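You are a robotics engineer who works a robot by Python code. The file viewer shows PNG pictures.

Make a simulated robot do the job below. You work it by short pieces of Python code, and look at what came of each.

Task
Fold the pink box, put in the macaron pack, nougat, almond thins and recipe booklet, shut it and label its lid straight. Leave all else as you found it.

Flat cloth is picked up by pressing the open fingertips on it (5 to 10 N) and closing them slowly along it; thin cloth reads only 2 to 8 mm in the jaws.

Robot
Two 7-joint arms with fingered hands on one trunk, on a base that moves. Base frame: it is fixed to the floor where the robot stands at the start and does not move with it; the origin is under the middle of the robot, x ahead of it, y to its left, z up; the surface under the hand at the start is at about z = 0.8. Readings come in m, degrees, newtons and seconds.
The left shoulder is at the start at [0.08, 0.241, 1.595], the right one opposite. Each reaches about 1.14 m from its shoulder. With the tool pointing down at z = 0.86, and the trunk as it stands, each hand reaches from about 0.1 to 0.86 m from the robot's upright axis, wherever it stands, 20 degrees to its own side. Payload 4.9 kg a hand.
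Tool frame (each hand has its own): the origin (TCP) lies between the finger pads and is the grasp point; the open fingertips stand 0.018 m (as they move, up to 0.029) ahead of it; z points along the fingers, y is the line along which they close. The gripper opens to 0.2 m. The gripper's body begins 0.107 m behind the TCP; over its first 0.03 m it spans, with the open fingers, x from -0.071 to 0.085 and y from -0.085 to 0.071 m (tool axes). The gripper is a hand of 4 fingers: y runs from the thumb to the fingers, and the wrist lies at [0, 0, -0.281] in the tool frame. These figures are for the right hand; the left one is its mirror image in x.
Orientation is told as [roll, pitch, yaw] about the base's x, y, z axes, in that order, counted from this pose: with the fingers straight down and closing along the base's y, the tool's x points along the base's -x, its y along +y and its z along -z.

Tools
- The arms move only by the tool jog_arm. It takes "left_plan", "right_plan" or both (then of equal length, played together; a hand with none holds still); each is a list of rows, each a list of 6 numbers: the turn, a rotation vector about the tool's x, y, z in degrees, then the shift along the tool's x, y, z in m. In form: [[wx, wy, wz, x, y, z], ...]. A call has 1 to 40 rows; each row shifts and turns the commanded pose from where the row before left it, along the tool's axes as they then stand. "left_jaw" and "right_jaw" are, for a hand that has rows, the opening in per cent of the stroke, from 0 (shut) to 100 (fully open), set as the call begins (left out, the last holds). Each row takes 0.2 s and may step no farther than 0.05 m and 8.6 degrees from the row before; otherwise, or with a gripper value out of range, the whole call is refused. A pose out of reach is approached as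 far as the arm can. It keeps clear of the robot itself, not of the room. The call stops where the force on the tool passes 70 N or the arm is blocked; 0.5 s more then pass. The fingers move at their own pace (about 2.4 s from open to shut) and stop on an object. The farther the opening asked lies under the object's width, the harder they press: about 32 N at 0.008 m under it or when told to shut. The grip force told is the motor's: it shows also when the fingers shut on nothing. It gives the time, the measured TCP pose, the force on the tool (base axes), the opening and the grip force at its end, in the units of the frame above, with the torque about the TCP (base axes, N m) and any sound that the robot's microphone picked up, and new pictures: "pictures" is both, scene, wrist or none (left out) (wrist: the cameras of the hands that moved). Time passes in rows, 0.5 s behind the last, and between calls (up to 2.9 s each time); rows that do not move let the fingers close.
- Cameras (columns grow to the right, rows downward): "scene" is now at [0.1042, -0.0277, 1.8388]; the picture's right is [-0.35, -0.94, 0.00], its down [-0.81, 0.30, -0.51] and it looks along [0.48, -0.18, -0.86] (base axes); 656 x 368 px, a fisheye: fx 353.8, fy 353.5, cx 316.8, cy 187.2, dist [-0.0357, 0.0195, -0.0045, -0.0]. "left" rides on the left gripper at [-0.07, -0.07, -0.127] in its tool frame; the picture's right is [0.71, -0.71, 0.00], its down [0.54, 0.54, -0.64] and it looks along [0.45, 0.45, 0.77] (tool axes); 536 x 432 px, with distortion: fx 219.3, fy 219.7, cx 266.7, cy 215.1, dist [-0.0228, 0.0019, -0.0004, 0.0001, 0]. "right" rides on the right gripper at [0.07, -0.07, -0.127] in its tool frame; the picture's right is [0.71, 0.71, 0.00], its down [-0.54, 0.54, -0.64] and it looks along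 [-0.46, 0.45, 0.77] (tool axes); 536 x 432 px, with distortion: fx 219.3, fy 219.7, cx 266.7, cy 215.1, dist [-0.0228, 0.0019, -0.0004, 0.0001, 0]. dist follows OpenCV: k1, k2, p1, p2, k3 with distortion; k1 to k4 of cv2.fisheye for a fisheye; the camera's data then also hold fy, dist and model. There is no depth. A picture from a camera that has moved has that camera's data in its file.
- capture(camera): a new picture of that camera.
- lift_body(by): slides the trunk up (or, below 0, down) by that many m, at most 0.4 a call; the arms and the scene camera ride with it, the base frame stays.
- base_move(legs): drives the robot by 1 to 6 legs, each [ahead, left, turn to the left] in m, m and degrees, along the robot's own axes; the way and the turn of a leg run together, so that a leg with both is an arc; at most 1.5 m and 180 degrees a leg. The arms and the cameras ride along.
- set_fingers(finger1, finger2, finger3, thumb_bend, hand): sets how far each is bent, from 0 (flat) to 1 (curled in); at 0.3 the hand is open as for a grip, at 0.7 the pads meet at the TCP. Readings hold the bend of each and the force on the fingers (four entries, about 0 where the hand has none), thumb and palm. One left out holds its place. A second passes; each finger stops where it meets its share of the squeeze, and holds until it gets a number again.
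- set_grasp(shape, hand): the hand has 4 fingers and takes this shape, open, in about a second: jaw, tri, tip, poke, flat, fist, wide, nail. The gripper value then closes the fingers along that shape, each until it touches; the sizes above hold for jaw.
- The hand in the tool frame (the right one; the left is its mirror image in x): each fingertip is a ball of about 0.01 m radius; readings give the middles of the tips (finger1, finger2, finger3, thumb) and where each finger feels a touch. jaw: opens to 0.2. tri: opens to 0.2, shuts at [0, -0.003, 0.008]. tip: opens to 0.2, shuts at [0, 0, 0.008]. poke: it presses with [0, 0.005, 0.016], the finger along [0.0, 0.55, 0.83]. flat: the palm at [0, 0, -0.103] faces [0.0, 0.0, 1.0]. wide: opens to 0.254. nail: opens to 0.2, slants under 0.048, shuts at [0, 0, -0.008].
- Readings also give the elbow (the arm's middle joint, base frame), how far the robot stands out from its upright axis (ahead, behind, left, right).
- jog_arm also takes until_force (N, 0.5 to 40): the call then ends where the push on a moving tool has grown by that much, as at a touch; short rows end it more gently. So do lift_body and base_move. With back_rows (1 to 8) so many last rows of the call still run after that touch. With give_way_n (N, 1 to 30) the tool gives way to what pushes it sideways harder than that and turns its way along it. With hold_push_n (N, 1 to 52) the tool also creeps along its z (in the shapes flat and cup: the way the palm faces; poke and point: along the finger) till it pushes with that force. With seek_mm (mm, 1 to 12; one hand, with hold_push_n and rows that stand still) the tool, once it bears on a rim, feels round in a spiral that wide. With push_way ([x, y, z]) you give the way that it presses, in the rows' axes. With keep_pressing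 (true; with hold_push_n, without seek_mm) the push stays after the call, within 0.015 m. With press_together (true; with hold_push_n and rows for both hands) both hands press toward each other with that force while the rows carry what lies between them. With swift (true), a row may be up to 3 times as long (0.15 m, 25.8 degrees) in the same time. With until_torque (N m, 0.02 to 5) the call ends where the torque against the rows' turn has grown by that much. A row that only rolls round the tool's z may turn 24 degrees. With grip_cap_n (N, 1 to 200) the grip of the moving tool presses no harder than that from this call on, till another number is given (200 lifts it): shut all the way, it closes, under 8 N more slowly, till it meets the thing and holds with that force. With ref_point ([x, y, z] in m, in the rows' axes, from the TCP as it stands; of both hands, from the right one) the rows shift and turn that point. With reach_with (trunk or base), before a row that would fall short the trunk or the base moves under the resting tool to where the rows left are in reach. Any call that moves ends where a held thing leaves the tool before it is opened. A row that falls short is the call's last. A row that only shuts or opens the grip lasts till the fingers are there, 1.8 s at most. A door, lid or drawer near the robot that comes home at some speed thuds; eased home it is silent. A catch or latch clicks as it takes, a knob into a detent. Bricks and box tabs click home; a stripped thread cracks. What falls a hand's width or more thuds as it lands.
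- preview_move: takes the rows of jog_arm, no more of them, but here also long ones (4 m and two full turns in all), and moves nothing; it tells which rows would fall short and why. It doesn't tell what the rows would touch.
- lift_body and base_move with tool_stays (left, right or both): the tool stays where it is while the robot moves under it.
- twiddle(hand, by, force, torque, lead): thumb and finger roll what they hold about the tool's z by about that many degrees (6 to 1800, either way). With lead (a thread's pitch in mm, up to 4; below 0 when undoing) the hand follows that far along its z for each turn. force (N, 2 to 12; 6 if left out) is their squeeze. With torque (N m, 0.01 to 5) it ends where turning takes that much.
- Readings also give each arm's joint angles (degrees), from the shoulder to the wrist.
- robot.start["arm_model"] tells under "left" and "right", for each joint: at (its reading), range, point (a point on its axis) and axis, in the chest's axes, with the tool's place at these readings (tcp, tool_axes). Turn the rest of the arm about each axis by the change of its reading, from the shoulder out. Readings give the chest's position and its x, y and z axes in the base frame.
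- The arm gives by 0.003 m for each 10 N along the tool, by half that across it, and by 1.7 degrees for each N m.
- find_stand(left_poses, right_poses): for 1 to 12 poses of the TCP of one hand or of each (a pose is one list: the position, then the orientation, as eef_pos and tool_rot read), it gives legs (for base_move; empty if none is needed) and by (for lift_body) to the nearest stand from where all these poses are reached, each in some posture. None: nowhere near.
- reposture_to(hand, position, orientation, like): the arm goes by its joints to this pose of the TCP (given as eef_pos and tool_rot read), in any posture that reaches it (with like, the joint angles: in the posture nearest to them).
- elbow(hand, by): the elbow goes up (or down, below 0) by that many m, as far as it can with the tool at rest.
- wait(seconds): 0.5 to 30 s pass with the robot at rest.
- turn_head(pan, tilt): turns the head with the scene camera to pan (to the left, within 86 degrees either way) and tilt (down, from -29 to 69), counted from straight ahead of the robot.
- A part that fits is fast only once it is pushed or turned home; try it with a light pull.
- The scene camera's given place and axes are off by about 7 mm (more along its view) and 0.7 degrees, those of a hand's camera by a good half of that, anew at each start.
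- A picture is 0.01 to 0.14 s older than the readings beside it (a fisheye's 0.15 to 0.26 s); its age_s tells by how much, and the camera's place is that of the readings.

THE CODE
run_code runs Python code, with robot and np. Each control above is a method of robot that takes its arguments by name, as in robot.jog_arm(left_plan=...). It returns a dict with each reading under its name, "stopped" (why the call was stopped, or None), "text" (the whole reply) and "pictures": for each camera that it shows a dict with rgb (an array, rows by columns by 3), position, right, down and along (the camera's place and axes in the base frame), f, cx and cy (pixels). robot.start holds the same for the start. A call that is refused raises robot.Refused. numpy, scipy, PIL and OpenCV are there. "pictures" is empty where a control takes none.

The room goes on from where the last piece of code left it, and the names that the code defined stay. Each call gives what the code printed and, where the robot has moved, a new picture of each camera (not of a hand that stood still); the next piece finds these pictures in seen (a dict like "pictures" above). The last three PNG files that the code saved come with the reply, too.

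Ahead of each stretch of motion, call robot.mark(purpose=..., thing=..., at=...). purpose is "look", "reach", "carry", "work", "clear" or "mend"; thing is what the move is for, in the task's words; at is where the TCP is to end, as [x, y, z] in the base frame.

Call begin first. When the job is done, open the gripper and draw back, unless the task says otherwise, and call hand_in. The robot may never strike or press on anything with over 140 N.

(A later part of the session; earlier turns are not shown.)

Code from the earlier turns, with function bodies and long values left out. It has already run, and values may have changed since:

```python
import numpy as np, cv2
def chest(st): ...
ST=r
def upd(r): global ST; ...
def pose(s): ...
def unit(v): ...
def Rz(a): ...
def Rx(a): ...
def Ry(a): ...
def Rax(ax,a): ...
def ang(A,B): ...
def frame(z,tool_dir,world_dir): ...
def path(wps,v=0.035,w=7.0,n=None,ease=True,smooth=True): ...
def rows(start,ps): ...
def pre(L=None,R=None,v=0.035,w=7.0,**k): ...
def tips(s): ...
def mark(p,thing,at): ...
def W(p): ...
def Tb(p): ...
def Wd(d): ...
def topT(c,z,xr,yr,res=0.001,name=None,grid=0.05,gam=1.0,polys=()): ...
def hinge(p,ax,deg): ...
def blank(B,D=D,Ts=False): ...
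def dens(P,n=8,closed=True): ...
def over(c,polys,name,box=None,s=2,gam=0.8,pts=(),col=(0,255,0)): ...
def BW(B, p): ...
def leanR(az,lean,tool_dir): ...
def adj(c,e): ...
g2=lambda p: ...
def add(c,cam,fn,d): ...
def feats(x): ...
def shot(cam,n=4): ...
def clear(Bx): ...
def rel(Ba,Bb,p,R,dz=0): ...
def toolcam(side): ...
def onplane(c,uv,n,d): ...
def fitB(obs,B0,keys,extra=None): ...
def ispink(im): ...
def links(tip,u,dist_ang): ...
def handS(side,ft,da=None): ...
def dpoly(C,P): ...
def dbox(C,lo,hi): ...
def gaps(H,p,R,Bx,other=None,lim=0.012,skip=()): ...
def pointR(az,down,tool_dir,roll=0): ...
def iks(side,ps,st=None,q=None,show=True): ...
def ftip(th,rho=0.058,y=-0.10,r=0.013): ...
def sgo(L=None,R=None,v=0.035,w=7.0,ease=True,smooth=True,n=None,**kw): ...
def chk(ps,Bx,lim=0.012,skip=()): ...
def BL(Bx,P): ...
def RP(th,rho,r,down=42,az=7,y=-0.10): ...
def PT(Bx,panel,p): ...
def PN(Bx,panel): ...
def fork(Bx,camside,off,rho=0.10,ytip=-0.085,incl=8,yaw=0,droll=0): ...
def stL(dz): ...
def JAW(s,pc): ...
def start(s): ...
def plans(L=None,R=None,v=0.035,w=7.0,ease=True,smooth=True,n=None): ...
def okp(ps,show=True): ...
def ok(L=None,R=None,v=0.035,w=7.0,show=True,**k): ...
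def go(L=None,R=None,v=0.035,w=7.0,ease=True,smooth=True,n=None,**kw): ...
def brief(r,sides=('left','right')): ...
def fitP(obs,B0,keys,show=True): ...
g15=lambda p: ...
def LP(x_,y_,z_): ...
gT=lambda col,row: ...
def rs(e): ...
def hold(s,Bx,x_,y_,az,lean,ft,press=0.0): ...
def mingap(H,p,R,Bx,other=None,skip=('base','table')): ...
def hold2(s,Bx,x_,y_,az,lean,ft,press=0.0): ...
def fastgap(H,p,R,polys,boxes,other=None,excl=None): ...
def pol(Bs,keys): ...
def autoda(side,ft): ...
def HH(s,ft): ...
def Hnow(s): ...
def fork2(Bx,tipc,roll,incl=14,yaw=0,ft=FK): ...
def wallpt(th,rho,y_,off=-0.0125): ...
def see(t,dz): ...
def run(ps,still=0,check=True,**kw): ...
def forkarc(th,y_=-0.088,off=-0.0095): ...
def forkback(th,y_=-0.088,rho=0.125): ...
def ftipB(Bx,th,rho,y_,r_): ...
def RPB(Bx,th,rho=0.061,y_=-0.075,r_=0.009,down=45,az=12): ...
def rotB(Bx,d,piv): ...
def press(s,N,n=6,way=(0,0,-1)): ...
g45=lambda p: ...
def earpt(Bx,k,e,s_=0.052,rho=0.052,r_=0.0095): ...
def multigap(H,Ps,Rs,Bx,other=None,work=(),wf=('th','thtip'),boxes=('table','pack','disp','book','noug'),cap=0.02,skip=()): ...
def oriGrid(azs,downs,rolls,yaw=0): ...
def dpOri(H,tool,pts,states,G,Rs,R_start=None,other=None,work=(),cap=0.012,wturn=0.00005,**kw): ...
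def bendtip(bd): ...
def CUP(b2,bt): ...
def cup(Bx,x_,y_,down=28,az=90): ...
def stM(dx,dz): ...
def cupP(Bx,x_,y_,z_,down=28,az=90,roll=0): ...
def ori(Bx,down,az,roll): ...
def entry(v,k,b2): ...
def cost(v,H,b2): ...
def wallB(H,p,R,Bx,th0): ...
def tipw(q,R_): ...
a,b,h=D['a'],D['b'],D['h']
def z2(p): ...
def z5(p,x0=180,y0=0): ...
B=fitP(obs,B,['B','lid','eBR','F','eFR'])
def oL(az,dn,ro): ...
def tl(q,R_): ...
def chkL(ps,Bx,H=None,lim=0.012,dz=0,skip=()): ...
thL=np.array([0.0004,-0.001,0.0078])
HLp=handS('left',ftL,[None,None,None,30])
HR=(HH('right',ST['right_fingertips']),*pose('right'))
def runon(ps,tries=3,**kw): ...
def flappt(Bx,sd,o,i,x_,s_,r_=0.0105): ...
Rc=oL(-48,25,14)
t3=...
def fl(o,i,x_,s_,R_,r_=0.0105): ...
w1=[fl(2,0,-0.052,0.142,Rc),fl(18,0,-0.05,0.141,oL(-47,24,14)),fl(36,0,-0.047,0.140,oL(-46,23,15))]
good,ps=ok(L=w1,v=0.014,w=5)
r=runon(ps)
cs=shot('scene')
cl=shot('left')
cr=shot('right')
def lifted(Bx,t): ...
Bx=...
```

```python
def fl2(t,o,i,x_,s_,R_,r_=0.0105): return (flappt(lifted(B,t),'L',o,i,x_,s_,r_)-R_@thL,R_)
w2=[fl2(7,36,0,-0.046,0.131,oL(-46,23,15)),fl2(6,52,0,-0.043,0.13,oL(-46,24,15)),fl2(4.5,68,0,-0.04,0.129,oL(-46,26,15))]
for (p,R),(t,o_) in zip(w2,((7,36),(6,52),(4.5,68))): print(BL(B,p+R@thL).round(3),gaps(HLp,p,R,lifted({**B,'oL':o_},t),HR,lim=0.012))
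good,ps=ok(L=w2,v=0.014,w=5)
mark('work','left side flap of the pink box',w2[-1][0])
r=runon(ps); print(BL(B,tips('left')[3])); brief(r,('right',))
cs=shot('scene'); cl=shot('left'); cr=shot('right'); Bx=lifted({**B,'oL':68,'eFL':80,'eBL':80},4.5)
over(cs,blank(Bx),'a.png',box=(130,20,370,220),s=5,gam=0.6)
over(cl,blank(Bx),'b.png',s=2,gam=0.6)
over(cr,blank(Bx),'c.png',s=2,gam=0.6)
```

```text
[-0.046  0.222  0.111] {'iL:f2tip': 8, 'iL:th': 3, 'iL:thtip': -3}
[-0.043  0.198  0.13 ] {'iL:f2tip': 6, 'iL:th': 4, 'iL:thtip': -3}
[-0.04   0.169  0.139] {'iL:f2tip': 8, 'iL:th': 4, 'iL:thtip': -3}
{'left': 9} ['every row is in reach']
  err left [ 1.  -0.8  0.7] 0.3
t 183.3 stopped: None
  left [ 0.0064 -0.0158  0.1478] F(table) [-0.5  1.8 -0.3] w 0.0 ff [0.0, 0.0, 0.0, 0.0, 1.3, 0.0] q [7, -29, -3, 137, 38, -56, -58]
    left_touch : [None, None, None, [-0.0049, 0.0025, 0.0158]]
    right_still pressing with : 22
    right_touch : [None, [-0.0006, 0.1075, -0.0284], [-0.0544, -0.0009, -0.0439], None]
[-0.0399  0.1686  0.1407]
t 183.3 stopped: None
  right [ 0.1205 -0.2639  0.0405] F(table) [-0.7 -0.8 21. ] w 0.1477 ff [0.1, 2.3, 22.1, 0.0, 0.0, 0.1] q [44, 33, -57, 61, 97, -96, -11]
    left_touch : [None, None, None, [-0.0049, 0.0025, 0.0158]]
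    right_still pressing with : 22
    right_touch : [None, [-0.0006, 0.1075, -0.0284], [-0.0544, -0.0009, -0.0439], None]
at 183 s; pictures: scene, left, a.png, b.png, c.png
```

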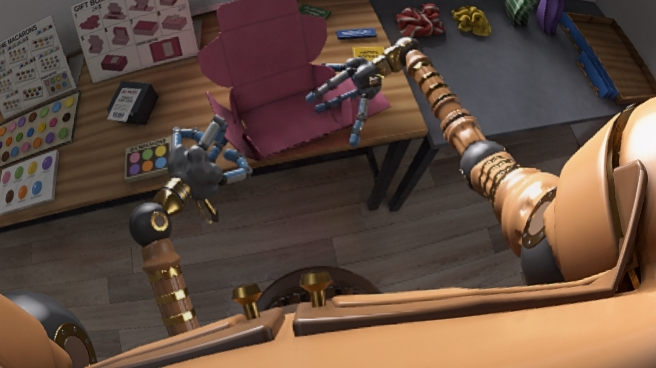

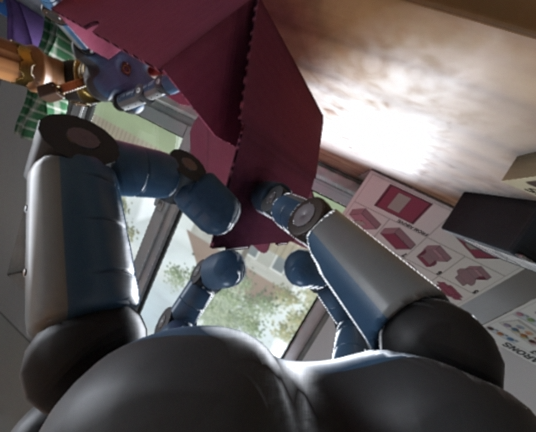

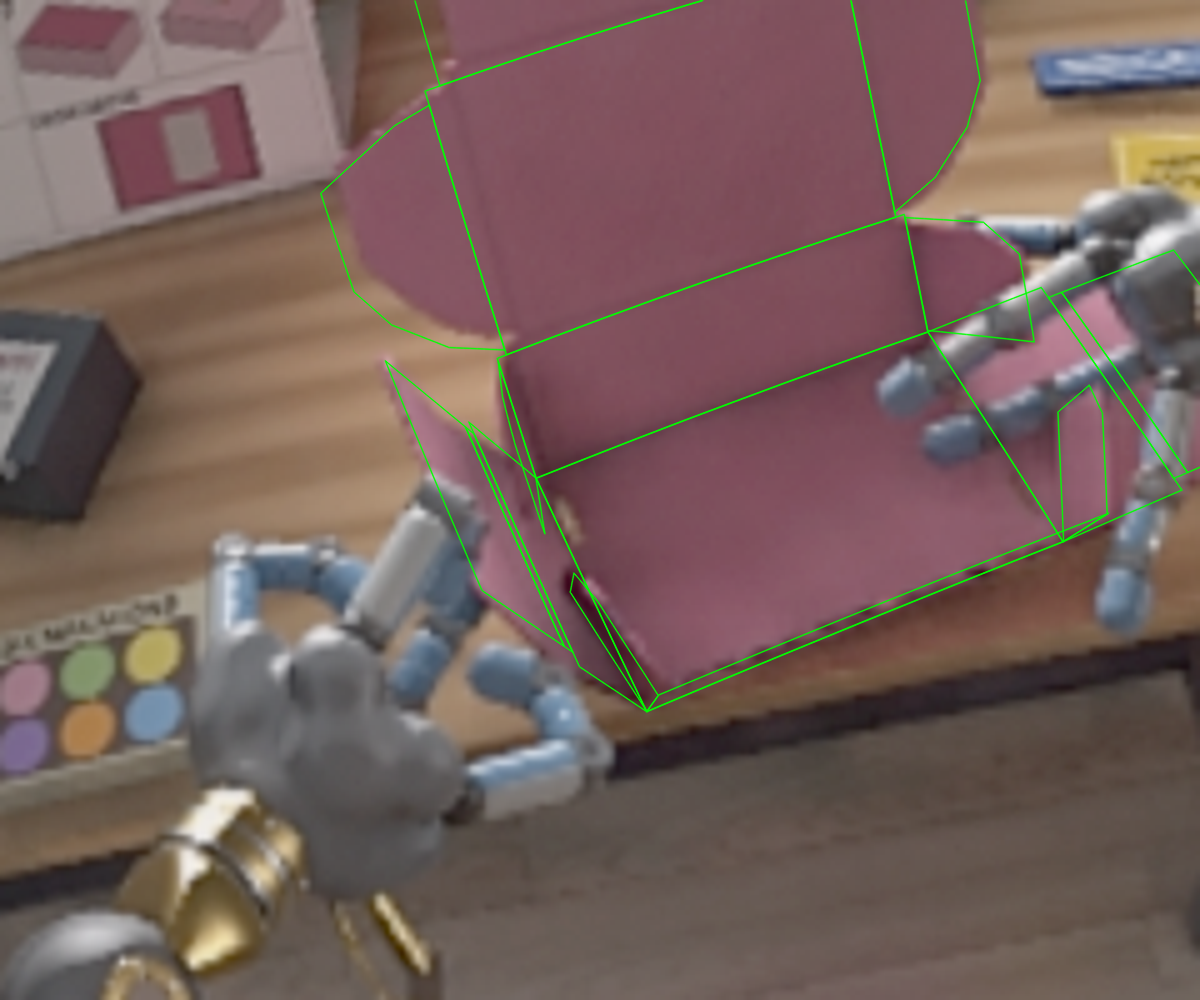

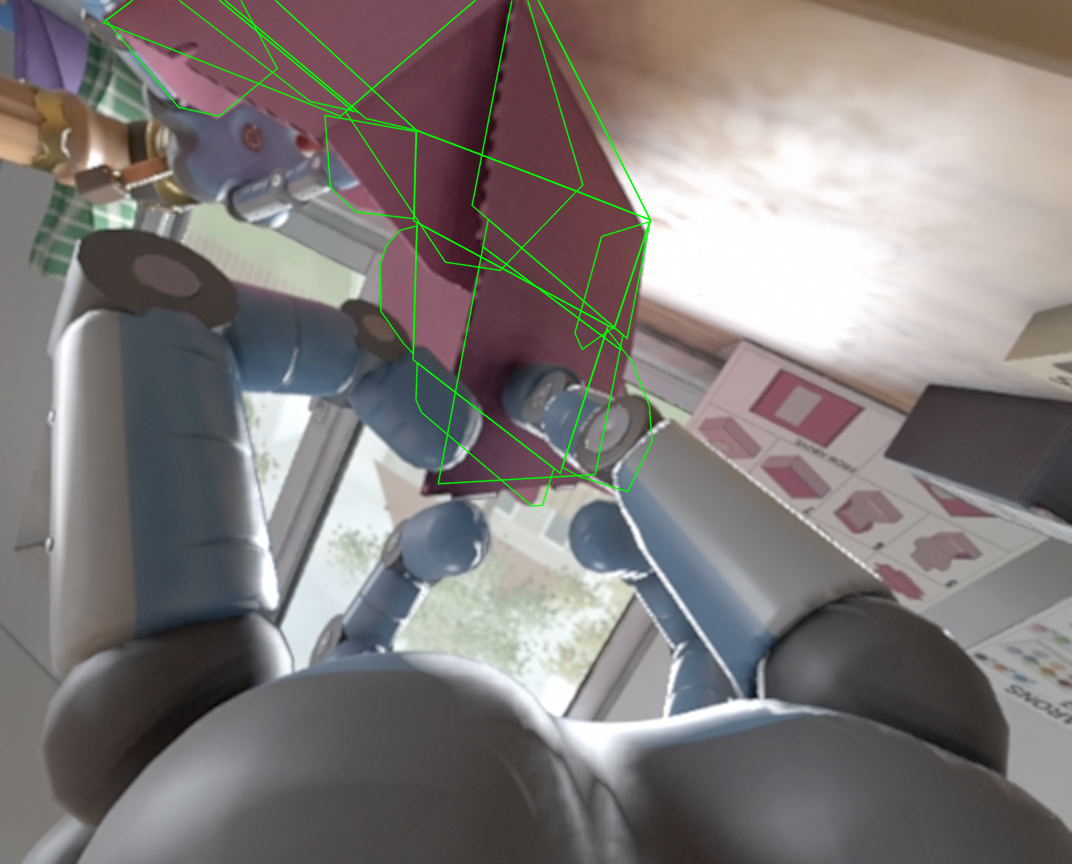

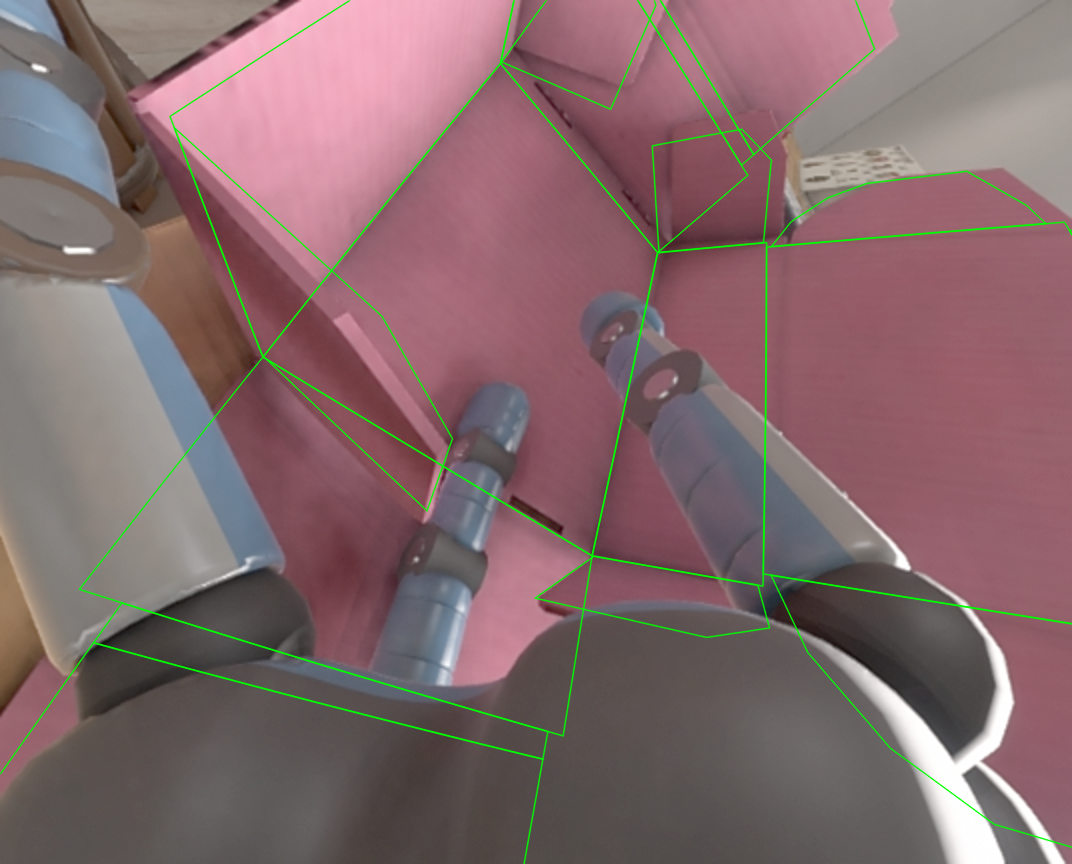

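```python
mark('work','front and back walls of the pink box',pose('right')[0])
r=upd(robot.set_fingers(finger2=0.40,thumb_bend=0.385,hand='right')); brief(r); print(ST['right_fingertips'])
r=upd(robot.wait(seconds=1.0)); brief(r); print(ST['right_fingertips']); print(BL(B,tips('right')).round(4))
cs=shot('scene'); cl=shot('left'); cr=shot('right'); Bx=lifted({**B,'oL':63,'eFL':88,'eBL':88,'F':88,'B':88},7)
over(cs,blank(Bx),'a.png',box=(130,0,390,200),s=4.6,gam=0.6)
over(cl,blank(Bx),'b.png',s=2,gam=0.6)
over(cr,blank(Bx),'c.png',s=2,gam=0.6)
```

```text
t 184.6 stopped: None
  left [ 0.0061 -0.016   0.1481] F(table) [-0.2  1.  -0.4] w 0.0 ff [0.0, 0.1, 0.0, 0.1, 1.0, 0.0] q [7, -29, -3, 137, 38, -56, -58]
  right [ 0.1206 -0.2658  0.0415] F(table) [-0.7 -0.7 21.6] w 0.0865 ff [0.1, 2.7, 22.8, 0.0, 0.6, 0.1] q [44, 33, -57, 61, 97, -96, -11]
    left_touch : [None, None, None, [-0.0048, 0.0043, 0.014]]
    right_touch : [None, [0.0033, 0.1007, -0.0245], [-0.0546, 0.0009, -0.0439], [0.0001, -0.0797, -0.0198]]
[[0.0327, 0.0053, 0.0187], [-0.003, 0.1145, 0.0041], [-0.0191, 0.0024, 0.0158], [0.0001, -0.0896, 0.0078]]
t 185.7 stopped: None
  left [ 0.0063 -0.0159  0.148 ] F(table) [-0.1  0.7 -0.6] w 0.0 ff [0.0, 0.0, 0.1, 0.0, 0.9, 0.0] q [7, -29, -3, 137, 38, -56, -58]
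  right [ 0.1206 -0.2659  0.0416] F(table) [-0.8 -0.9 21.7] w 0.0863 ff [0.0, 2.3, 22.0, 0.1, 1.3, 0.0] q [44, 33, -57, 61, 97, -96, -11]
    left_touch : [None, None, None, [-0.0056, 0.0016, 0.017]]
    right_touch : [None, [0.003, 0.0998, -0.025], [-0.0553, 0.0007, -0.0435], [0.0008, -0.0796, -0.0184]]
[[0.0327, 0.0053, 0.0187], [-0.0016, 0.1149, 0.007], [-0.0191, 0.0024, 0.0158], [-0.0005, -0.0908, 0.0087]]
[[ 0.0089 -0.0697  0.0623]
 [ 0.1181 -0.0937  0.0333]
 [ 0.0055 -0.0895  0.0144]
 [-0.0876 -0.0887  0.0346]]
at 186 s; pictures: scene, right, a.png, b.png, c.png
```

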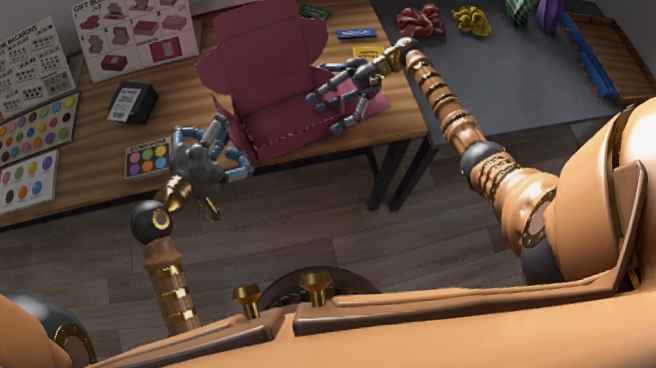

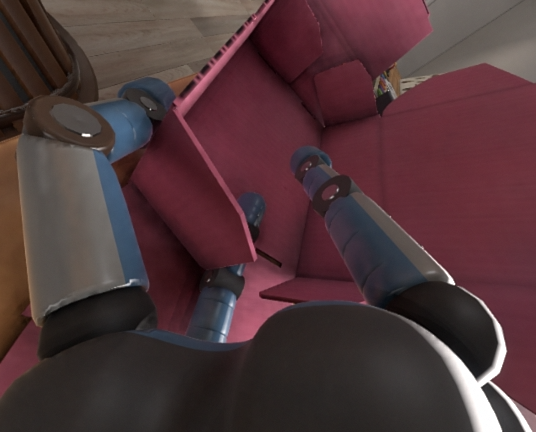

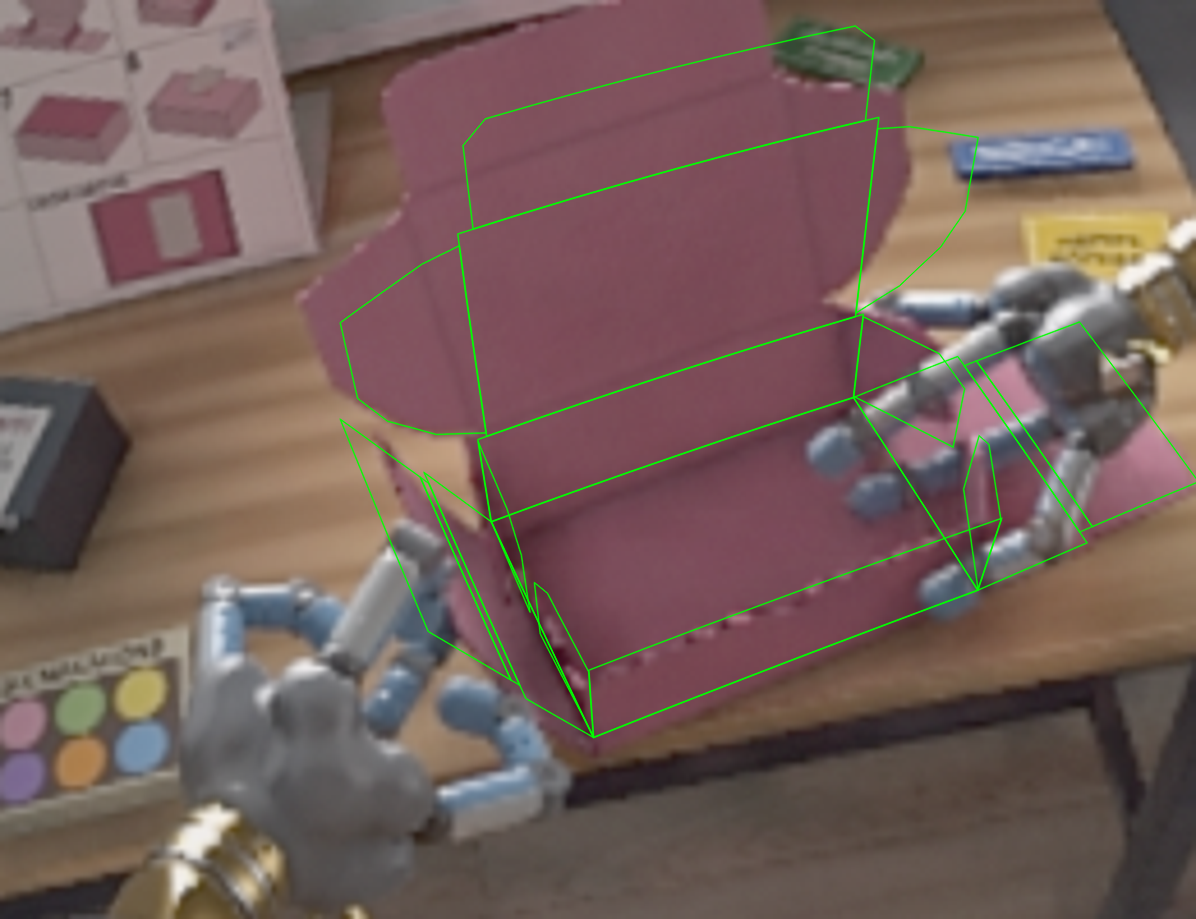

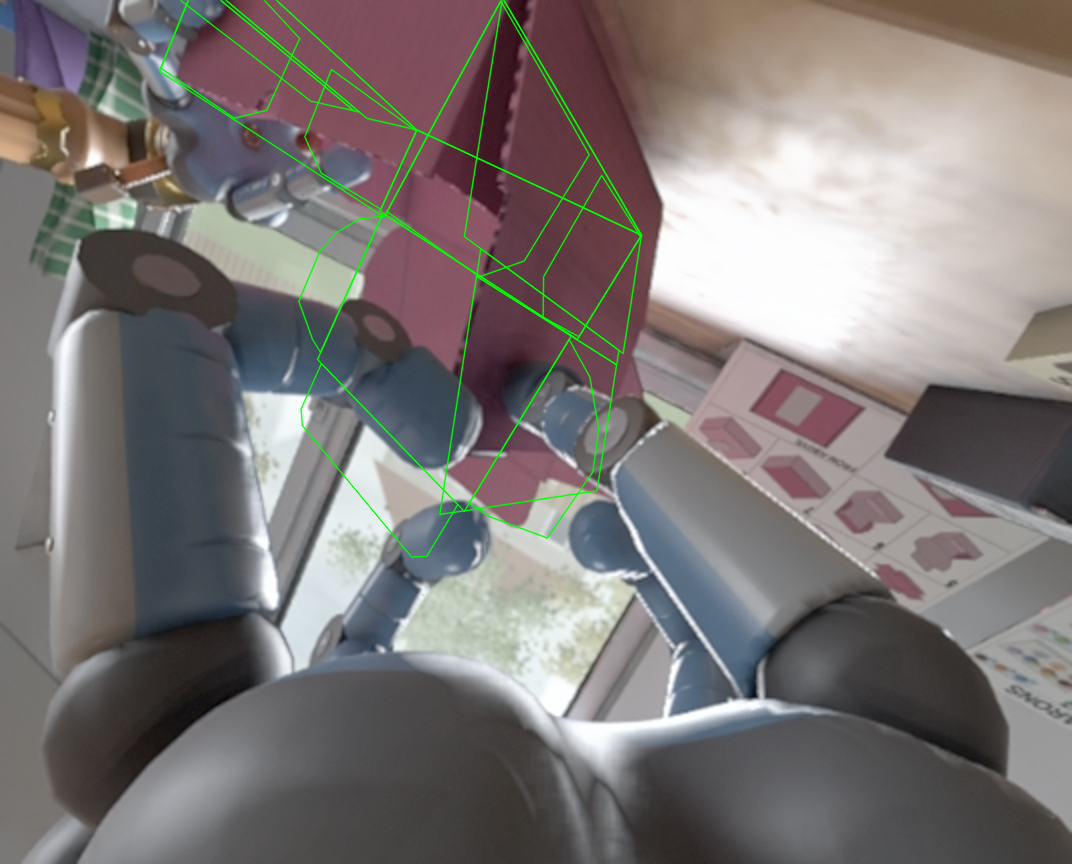

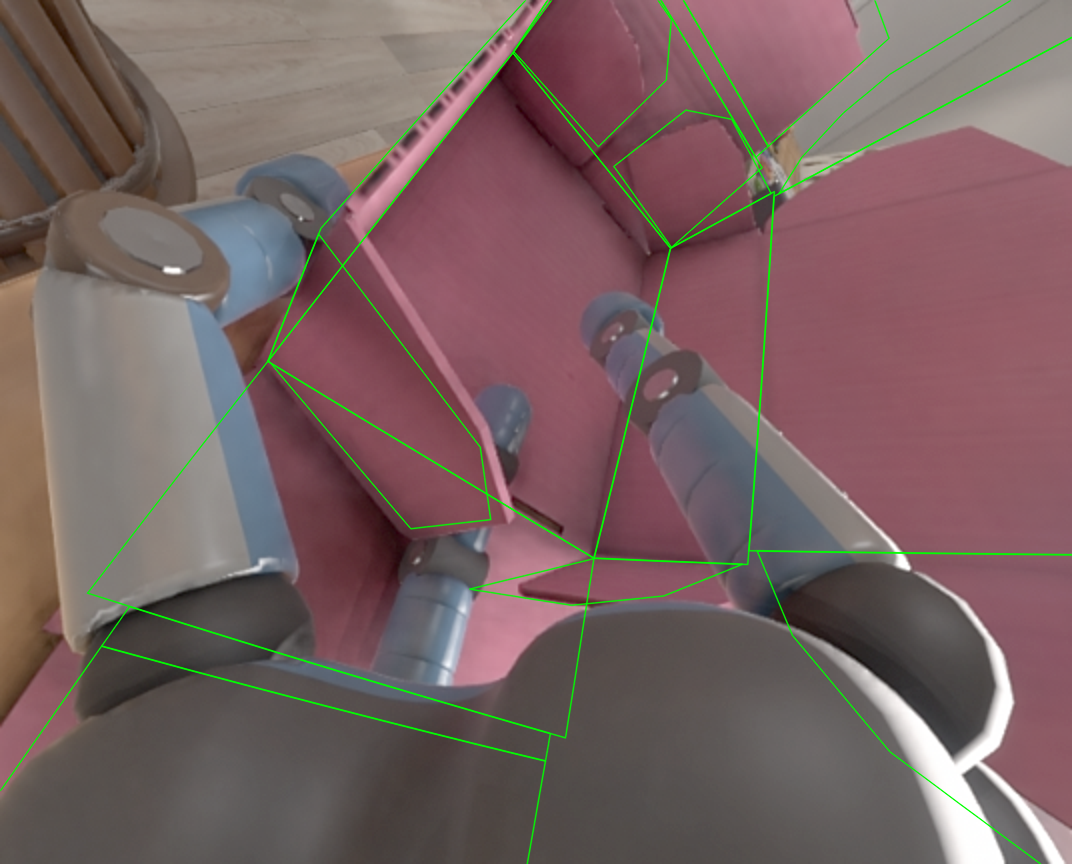

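```python
r=upd(robot.set_fingers(finger2=0.41,hand='right')); brief(r); print(ST['right_fingertips'],ST['right_bend'])
print(BL(B,tips('right')).round(4))
cs=shot('scene'); cl=shot('left'); cr=shot('right'); Bx=lifted({**B,'oL':68,'eFL':88,'eBL':88,'F':90,'B':88},3)
over(cs,blank(Bx),'a.png',box=(130,0,390,200),s=4.6,gam=0.6)
over(cl,blank(Bx),'b.png',s=2,gam=0.6)
over(cr,blank(Bx),'c.png',s=2,gam=0.6)
```

```text
t 187.0 stopped: None
  left [ 0.0063 -0.0159  0.148 ] F(table) [ 0.1  0.8 -0.6] w 0.0 ff [0.1, 0.1, 0.0, 0.0, 0.7, 0.1] q [7, -29, -3, 137, 38, -56, -58]
  right [ 0.121  -0.2658  0.0416] F(table) [ 0.  -1.  21.6] w 0.0859 ff [0.1, 3.0, 22.4, 0.0, 3.1, 0.0] q [44, 33, -57, 61, 97, -96, -11]
    left_touch : [None, None, None, [-0.0049, 0.0021, 0.0162]]
    right_touch : [None, [0.0031, 0.0981, -0.0248], [-0.0551, 0.0001, -0.0436], [-0.0001, -0.0805, 0.0064]]
[[0.0327, 0.0053, 0.0187], [-0.0013, 0.1097, 0.0072], [-0.0188, -0.0002, 0.0156], [0.0004, -0.0884, 0.0073]] [0.57, 0.3, 0.63, 0.41]
[[ 0.0093 -0.0698  0.0623]
 [ 0.1133 -0.0935  0.0338]
 [ 0.0034 -0.0895  0.0147]
 [-0.0848 -0.0896  0.0358]]
at 187 s; pictures: scene, a.png, b.png, c.png
```

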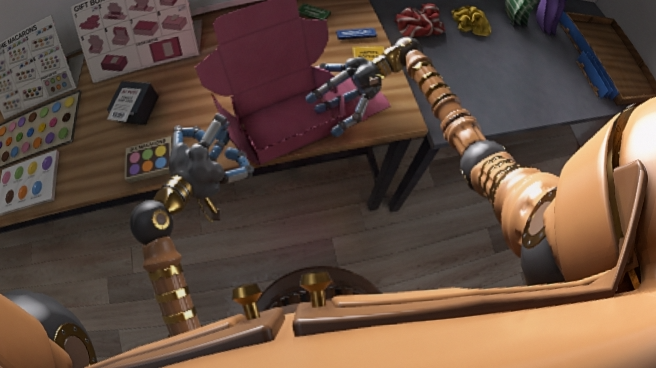

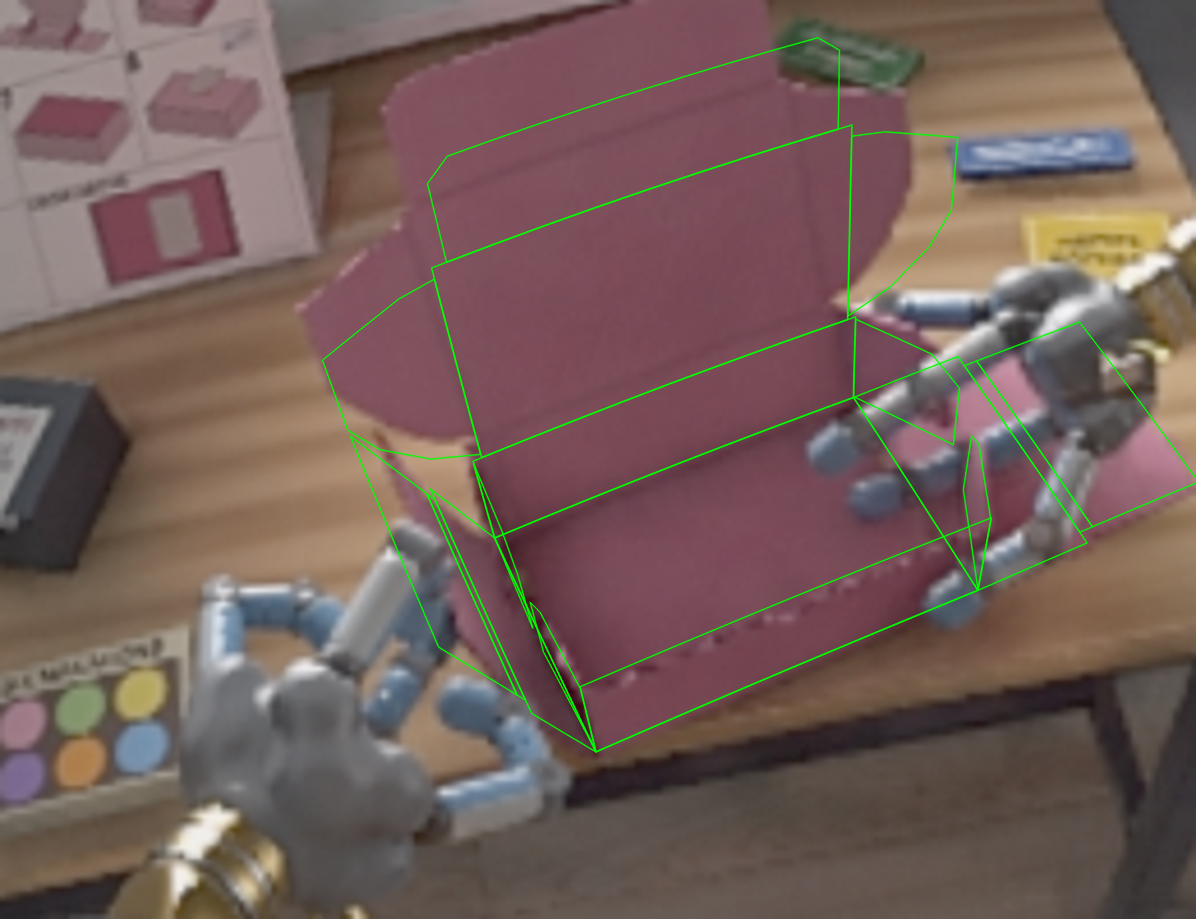

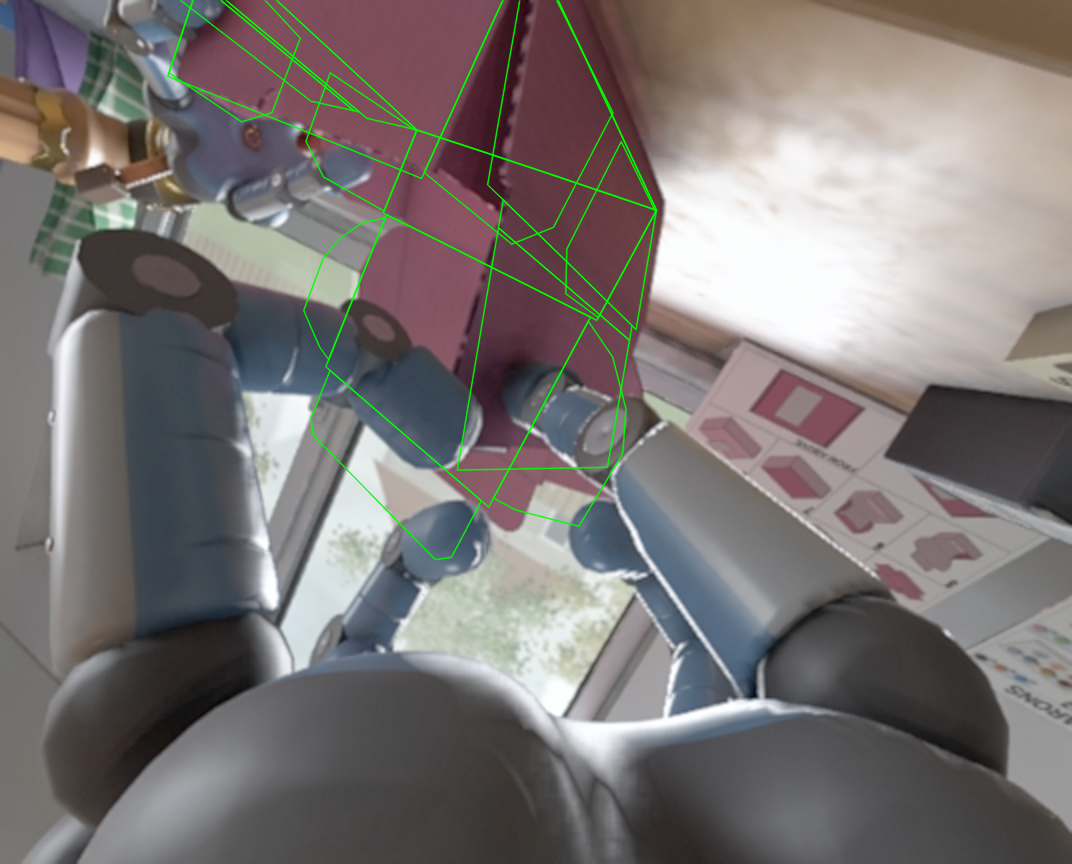

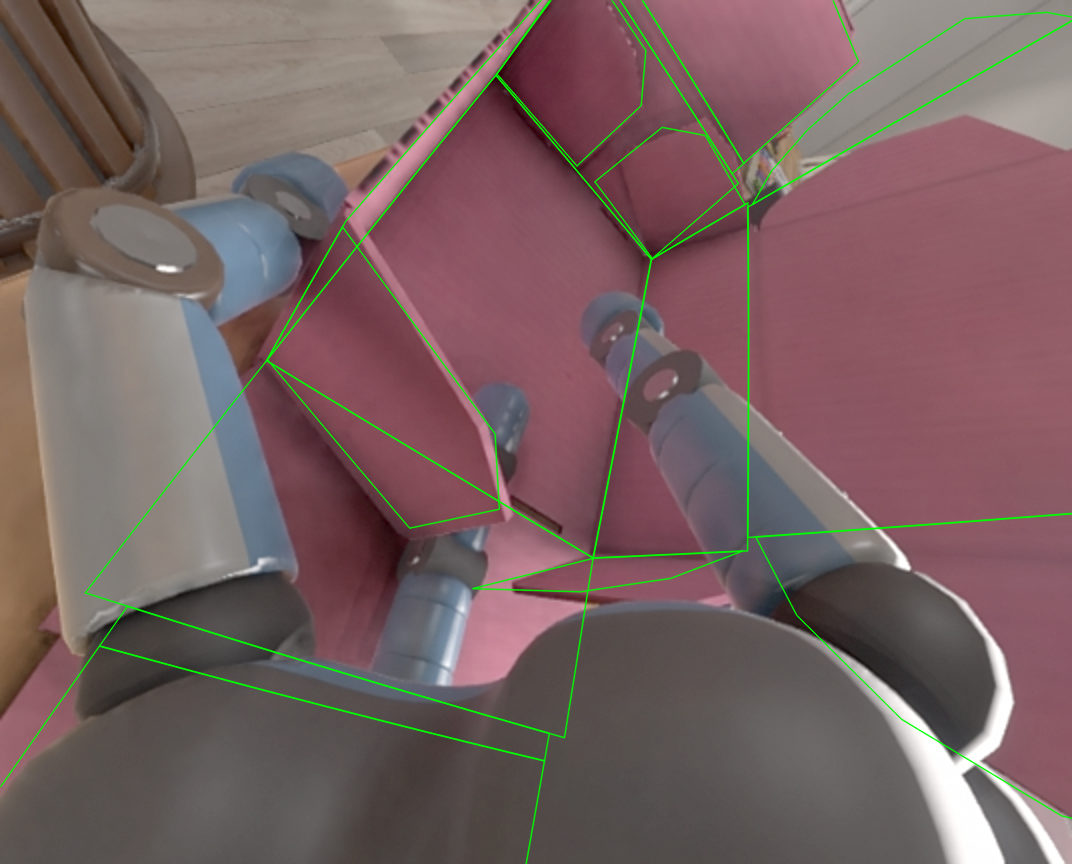

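```python
r=upd(robot.wait(seconds=1.0)); brief(r,('right',)); print(ST['right_fingertips'],ST['right_bend'])
print(r['text'])
```

```text
t 188.0 stopped: None
  right [ 0.1211 -0.2658  0.0416] F(table) [-0.3 -0.9 21.4] w 0.0947 ff [0.0, 2.6, 21.9, 0.0, 0.5, 0.1] q [44, 33, -57, 61, 97, -96, -11]
    left_touch : [None, None, None, [-0.0056, 0.0023, 0.0172]]
    right_touch : [None, [0.003, 0.0969, -0.0246], [-0.0549, -0.0002, -0.0439], [0.0005, -0.0846, -0.0218]]
[[0.0327, 0.0053, 0.0187], [-0.001, 0.1087, 0.0073], [-0.0183, 0.0002, 0.016], [-0.0003, -0.0988, 0.0079]] [0.57, 0.3, 0.63, 0.37]
t: 188.0
left_eef_pos: [0.418, -0.0168, 0.9479]
left_tool_rot: [63.2, 13.5, -140.1]
left_force: [-1.1, 0.4, -0.8]
left_mean force: [-0.18, 0.92, -0.53]
left_torque: [0.01, 0.0, 0.05]
left_grip_width: 0.0
left_finger_force: 0.1
left_shape: poke
left_bend: [0.75, 0.75, 0.75, 0.81]
left_finger forces: [0.0, 0.1, 0.1, 0.0, 0.7, 0.0]
left_fingertips: [[-0.0344, 0.0003, -0.0401], [0.0, 0.0351, -0.039], [0.0335, 0.0001, -0.0391], [0.0001, -0.0005, 0.0077]]
left_touch: [-, -, -, [-0.0056, 0.0023, 0.0172]]
left_joint angles: [7.1, -29.3, -3.0, 137.2, 38.2, -56.3, -57.8]
left_elbow: [-0.1702, 0.2061, 0.9821]
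right_eef_pos: [0.4792, -0.2849, 0.8416]
right_tool_rot: [-0.5, 70.8, -88.5]
right_force: [0.1, -0.2, 21.4]
right_mean force: [-0.44, -0.81, 21.42]
right_torque: [-1.25, 0.07, -0.29]
right_grip_width: 0.0947
right_finger_force: 12.5
right_shape: fingers
right_bend: [0.57, 0.3, 0.63, 0.37]
right_finger forces: [0.0, 2.6, 21.9, 0.0, 0.5, 0.1]
right_fingertips: [[0.0327, 0.0053, 0.0187], [-0.001, 0.1087, 0.0073], [-0.0183, 0.0002, 0.016], [-0.0003, -0.0988, 0.0079]]
right_touch: [-, [0.003, 0.0969, -0.0246], [-0.0549, -0.0002, -0.0439], [0.0005, -0.0846, -0.0218]]
right_joint angles: [43.8, 33.2, -57.2, 60.8, 97.1, -96.4, -11.4]
right_elbow: [0.0921, -0.4735, 1.0324]
trunk travel left (down, up): [-0.412, 0.428]
robot x, y, heading: [-0.115, -0.0284, -11.8]
stands out: [0.756, 0.3, 0.328, 0.479]
chest position: [-0.114, -0.0272, 1.3942]
chest axes: [[0.9788, -0.2048, -0.001], [0.2048, 0.9788, 0.0003], [0.001, -0.0005, 1.0]]
head pan, tilt: [-11.9, 68.8]
at 188 s; pictures: scene, right
```

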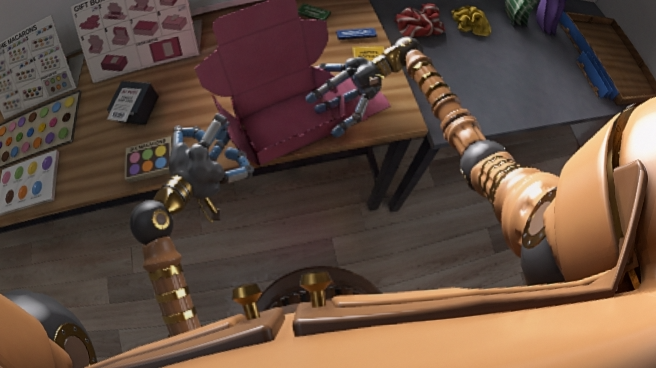

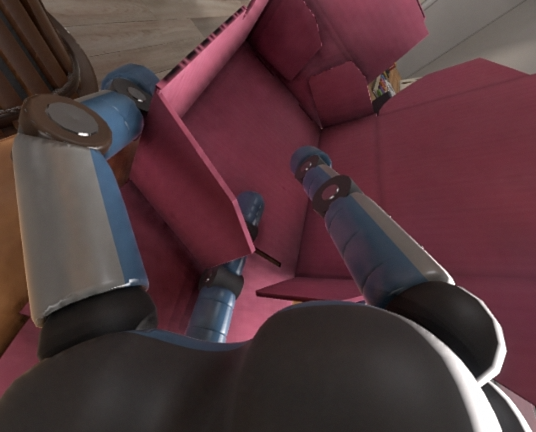

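```python
r=upd(robot.set_fingers(finger2=0.5,thumb_bend=0.40,hand='right')); brief(r); print(ST['right_fingertips'],ST['right_bend'],ST['right_finger_force'])
print(BL(B,tips('right')).round(4))
```

```text
t 189.0 stopped: None
  left [ 0.0062 -0.0161  0.148 ] F(table) [ 0.3  0.8 -0.3] w 0.0 ff [0.0, 0.1, 0.0, 0.0, 0.9, 0.1] q [7, -29, -3, 137, 38, -56, -58]
  right [ 0.1177 -0.2656  0.0405] F(table) [-4.6 -1.7 21.8] w 0.0796 ff [0.0, 3.2, 21.2, 0.0, 13.7, 0.0] q [44, 33, -57, 61, 97, -97, -12]
    left_touch : [None, None, None, [-0.0049, 0.0039, 0.0145]]
    right_touch : [None, [0.0022, 0.0926, -0.0252], [-0.0552, 0.0028, -0.0446], [-0.0008, -0.0759, 0.0091]]
[[0.0327, 0.0053, 0.0187], [0.0001, 0.1013, 0.0086], [-0.02, 0.0054, 0.0161], [-0.0006, -0.0838, 0.0104]] [0.57, 0.33, 0.62, 0.43] 19.3
[[ 0.0057 -0.0687  0.0612]
 [ 0.1017 -0.0895  0.0342]
 [ 0.0059 -0.0886  0.0123]
 [-0.0834 -0.0871  0.0321]]
at 189 s; pictures: scene, right
```

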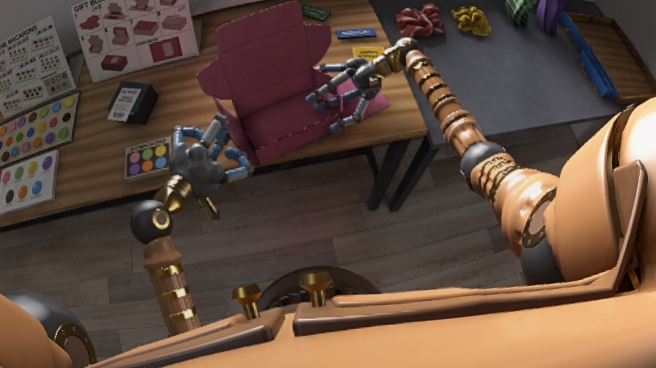

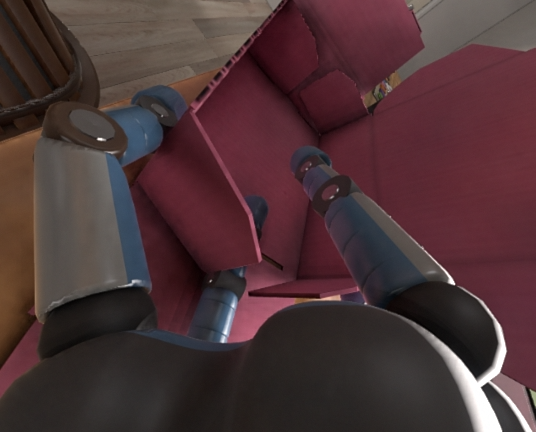

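```python
cs=shot('scene'); cl=shot('left'); cr=shot('right'); Bx=lifted({**B,'oL':72,'eFL':88,'eBL':86,'F':92,'B':80,'lid':-3},1)
over(cs,blank(Bx),'a.png',box=(130,0,390,200),s=4.6,gam=0.6)
over(cl,blank(Bx),'b.png',s=2,gam=0.6)
over(cr,blank(Bx),'c.png',s=2,gam=0.6)
```

```text
at 189 s; pictures: a.png, b.png, c.png
```

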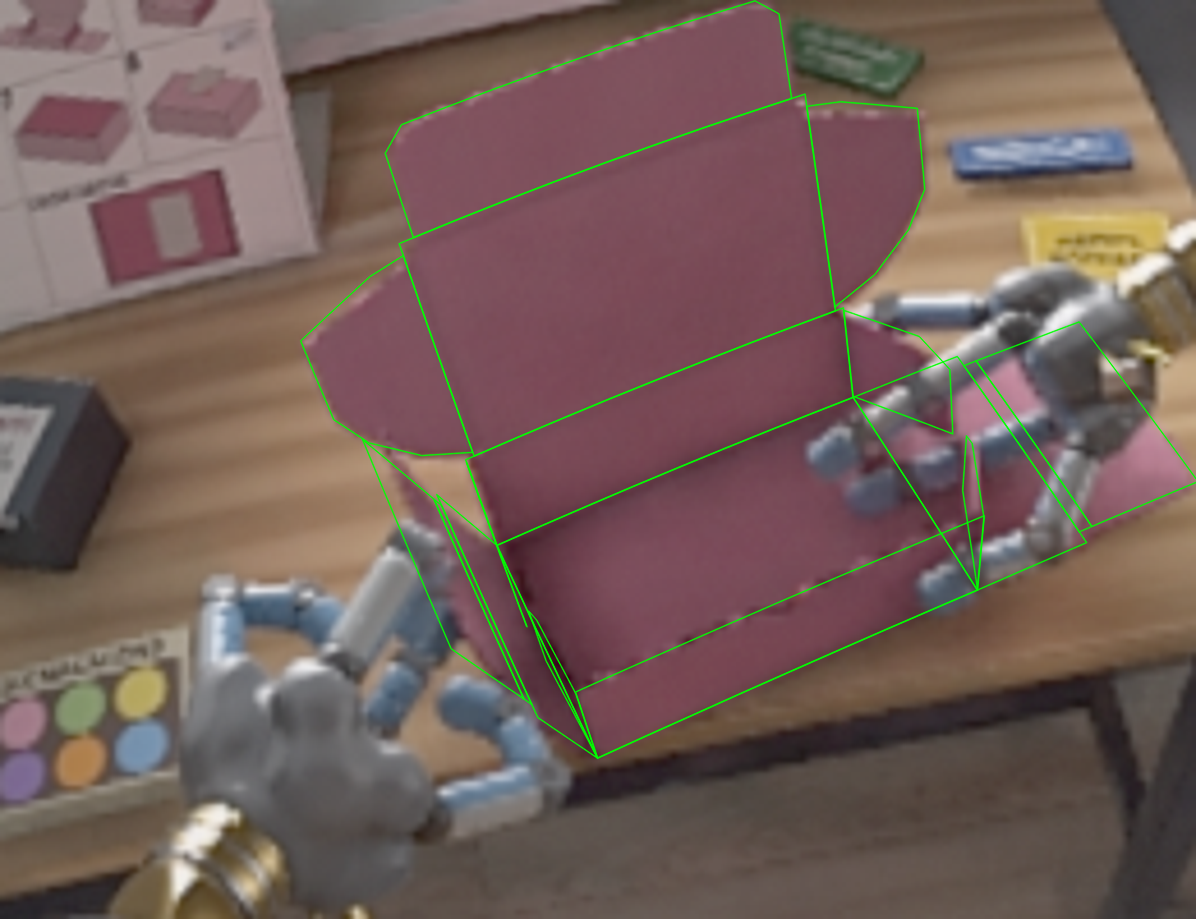

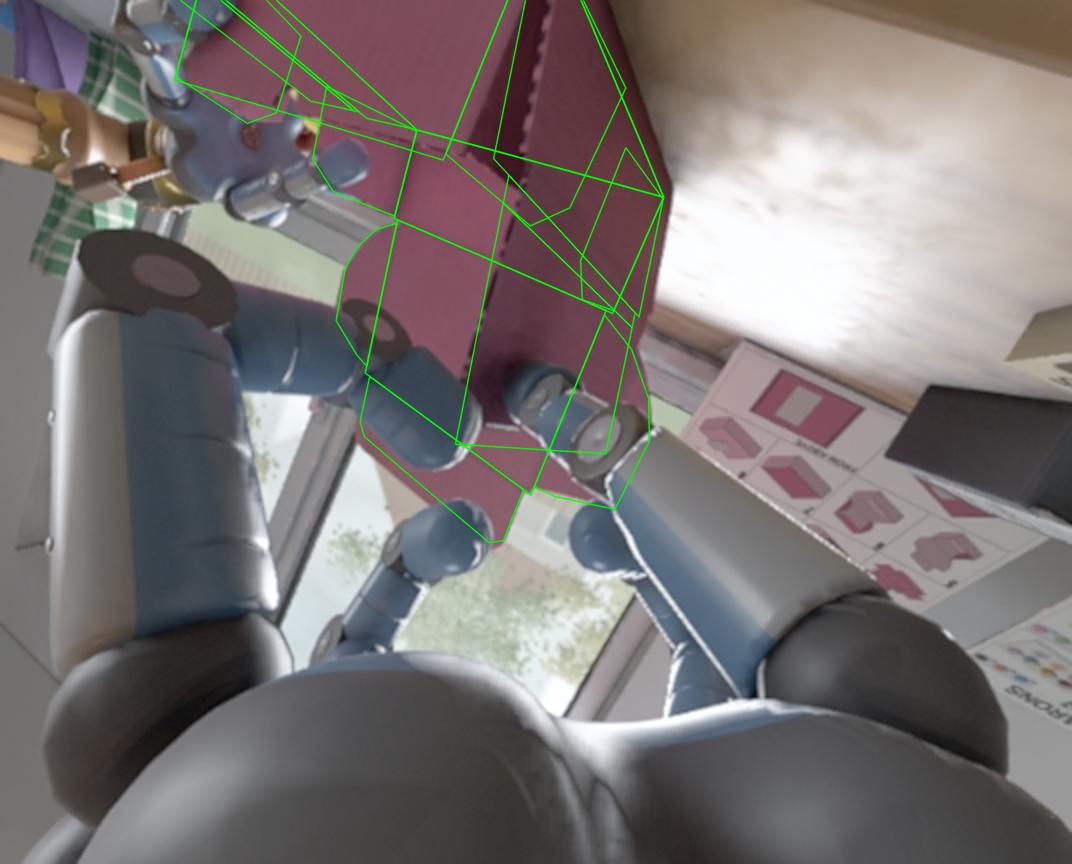

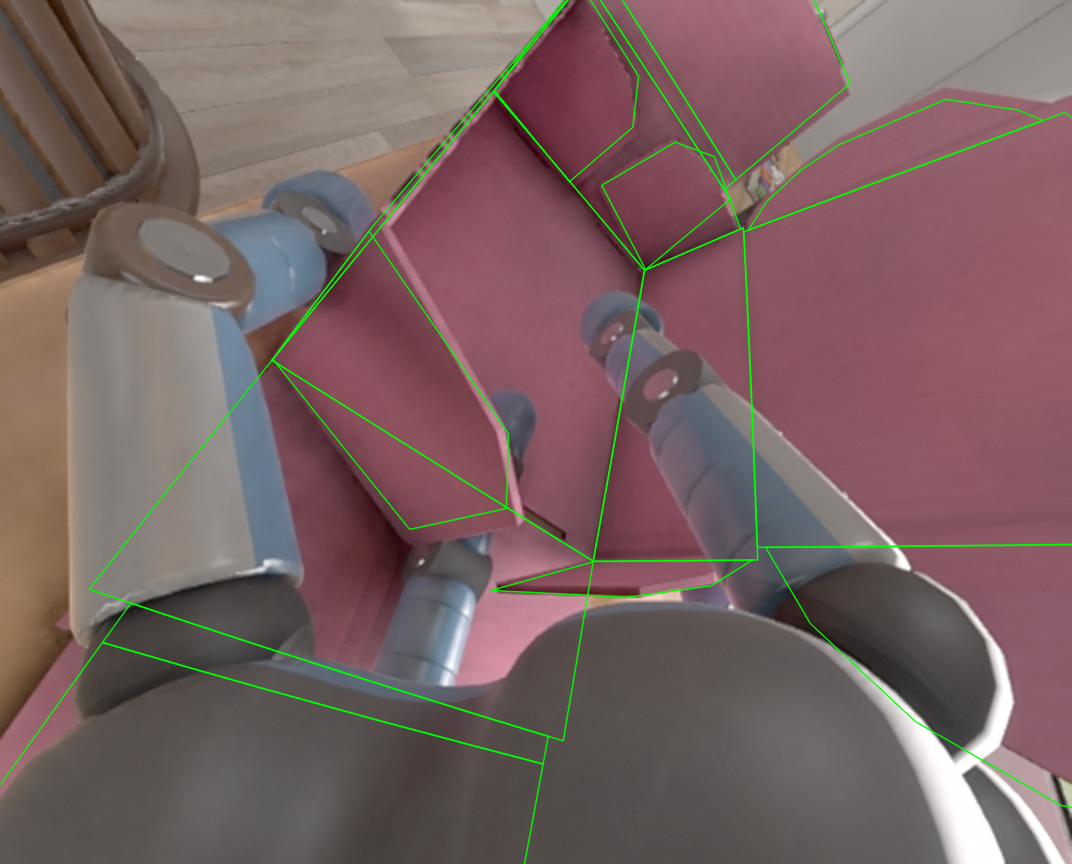

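```python
r=upd(robot.wait(seconds=1.0)); brief(r); print(ST['right_fingertips'],ST['right_bend'],ST['right_finger_force'])
print(BL(B,tips('right')).round(4))
cs=shot('scene'); cl=shot('left'); cr=shot('right'); Bx={**B,'oL':74,'eFL':88,'eBL':88,'F':92,'B':88,'lid':-3}
over(cs,blank(Bx),'a.png',box=(130,0,390,200),s=4.6,gam=0.6)
over(cl,blank(Bx),'b.png',s=2,gam=0.6)
over(cr,blank(Bx),'c.png',s=2,gam=0.6)
```

```text
t 190.1 stopped: None
  left [ 0.0064 -0.016   0.148 ] F(table) [ 0.   0.8 -0.2] w 0.0 ff [0.0, 0.0, 0.0, 0.0, 0.7, 0.1] q [7, -29, -3, 137, 38, -56, -58]
  right [ 0.1176 -0.2661  0.0408] F(table) [-6.  -2.9 23.7] w 0.0796 ff [0.1, 3.5, 21.9, 0.0, 14.2, 0.0] q [43, 34, -57, 60, 98, -97, -12]
    left_touch : [None, None, None, [-0.0058, 0.0014, 0.0181]]
    right_touch : [None, [0.0018, 0.093, -0.0246], [-0.0542, 0.0015, -0.0433], [-0.0002, -0.0758, -0.016]]
[[0.0327, 0.0053, 0.0187], [0.0001, 0.1013, 0.0086], [-0.0194, 0.0053, 0.016], [0.0, -0.083, 0.0112]] [0.57, 0.33, 0.62, 0.46] 19.6
[[ 0.0052 -0.0692  0.0616]
 [ 0.1014 -0.0888  0.0343]
 [ 0.0054 -0.0887  0.0133]
 [-0.0829 -0.0874  0.033 ]]
at 190 s; pictures: scene, a.png, b.png, c.png
```

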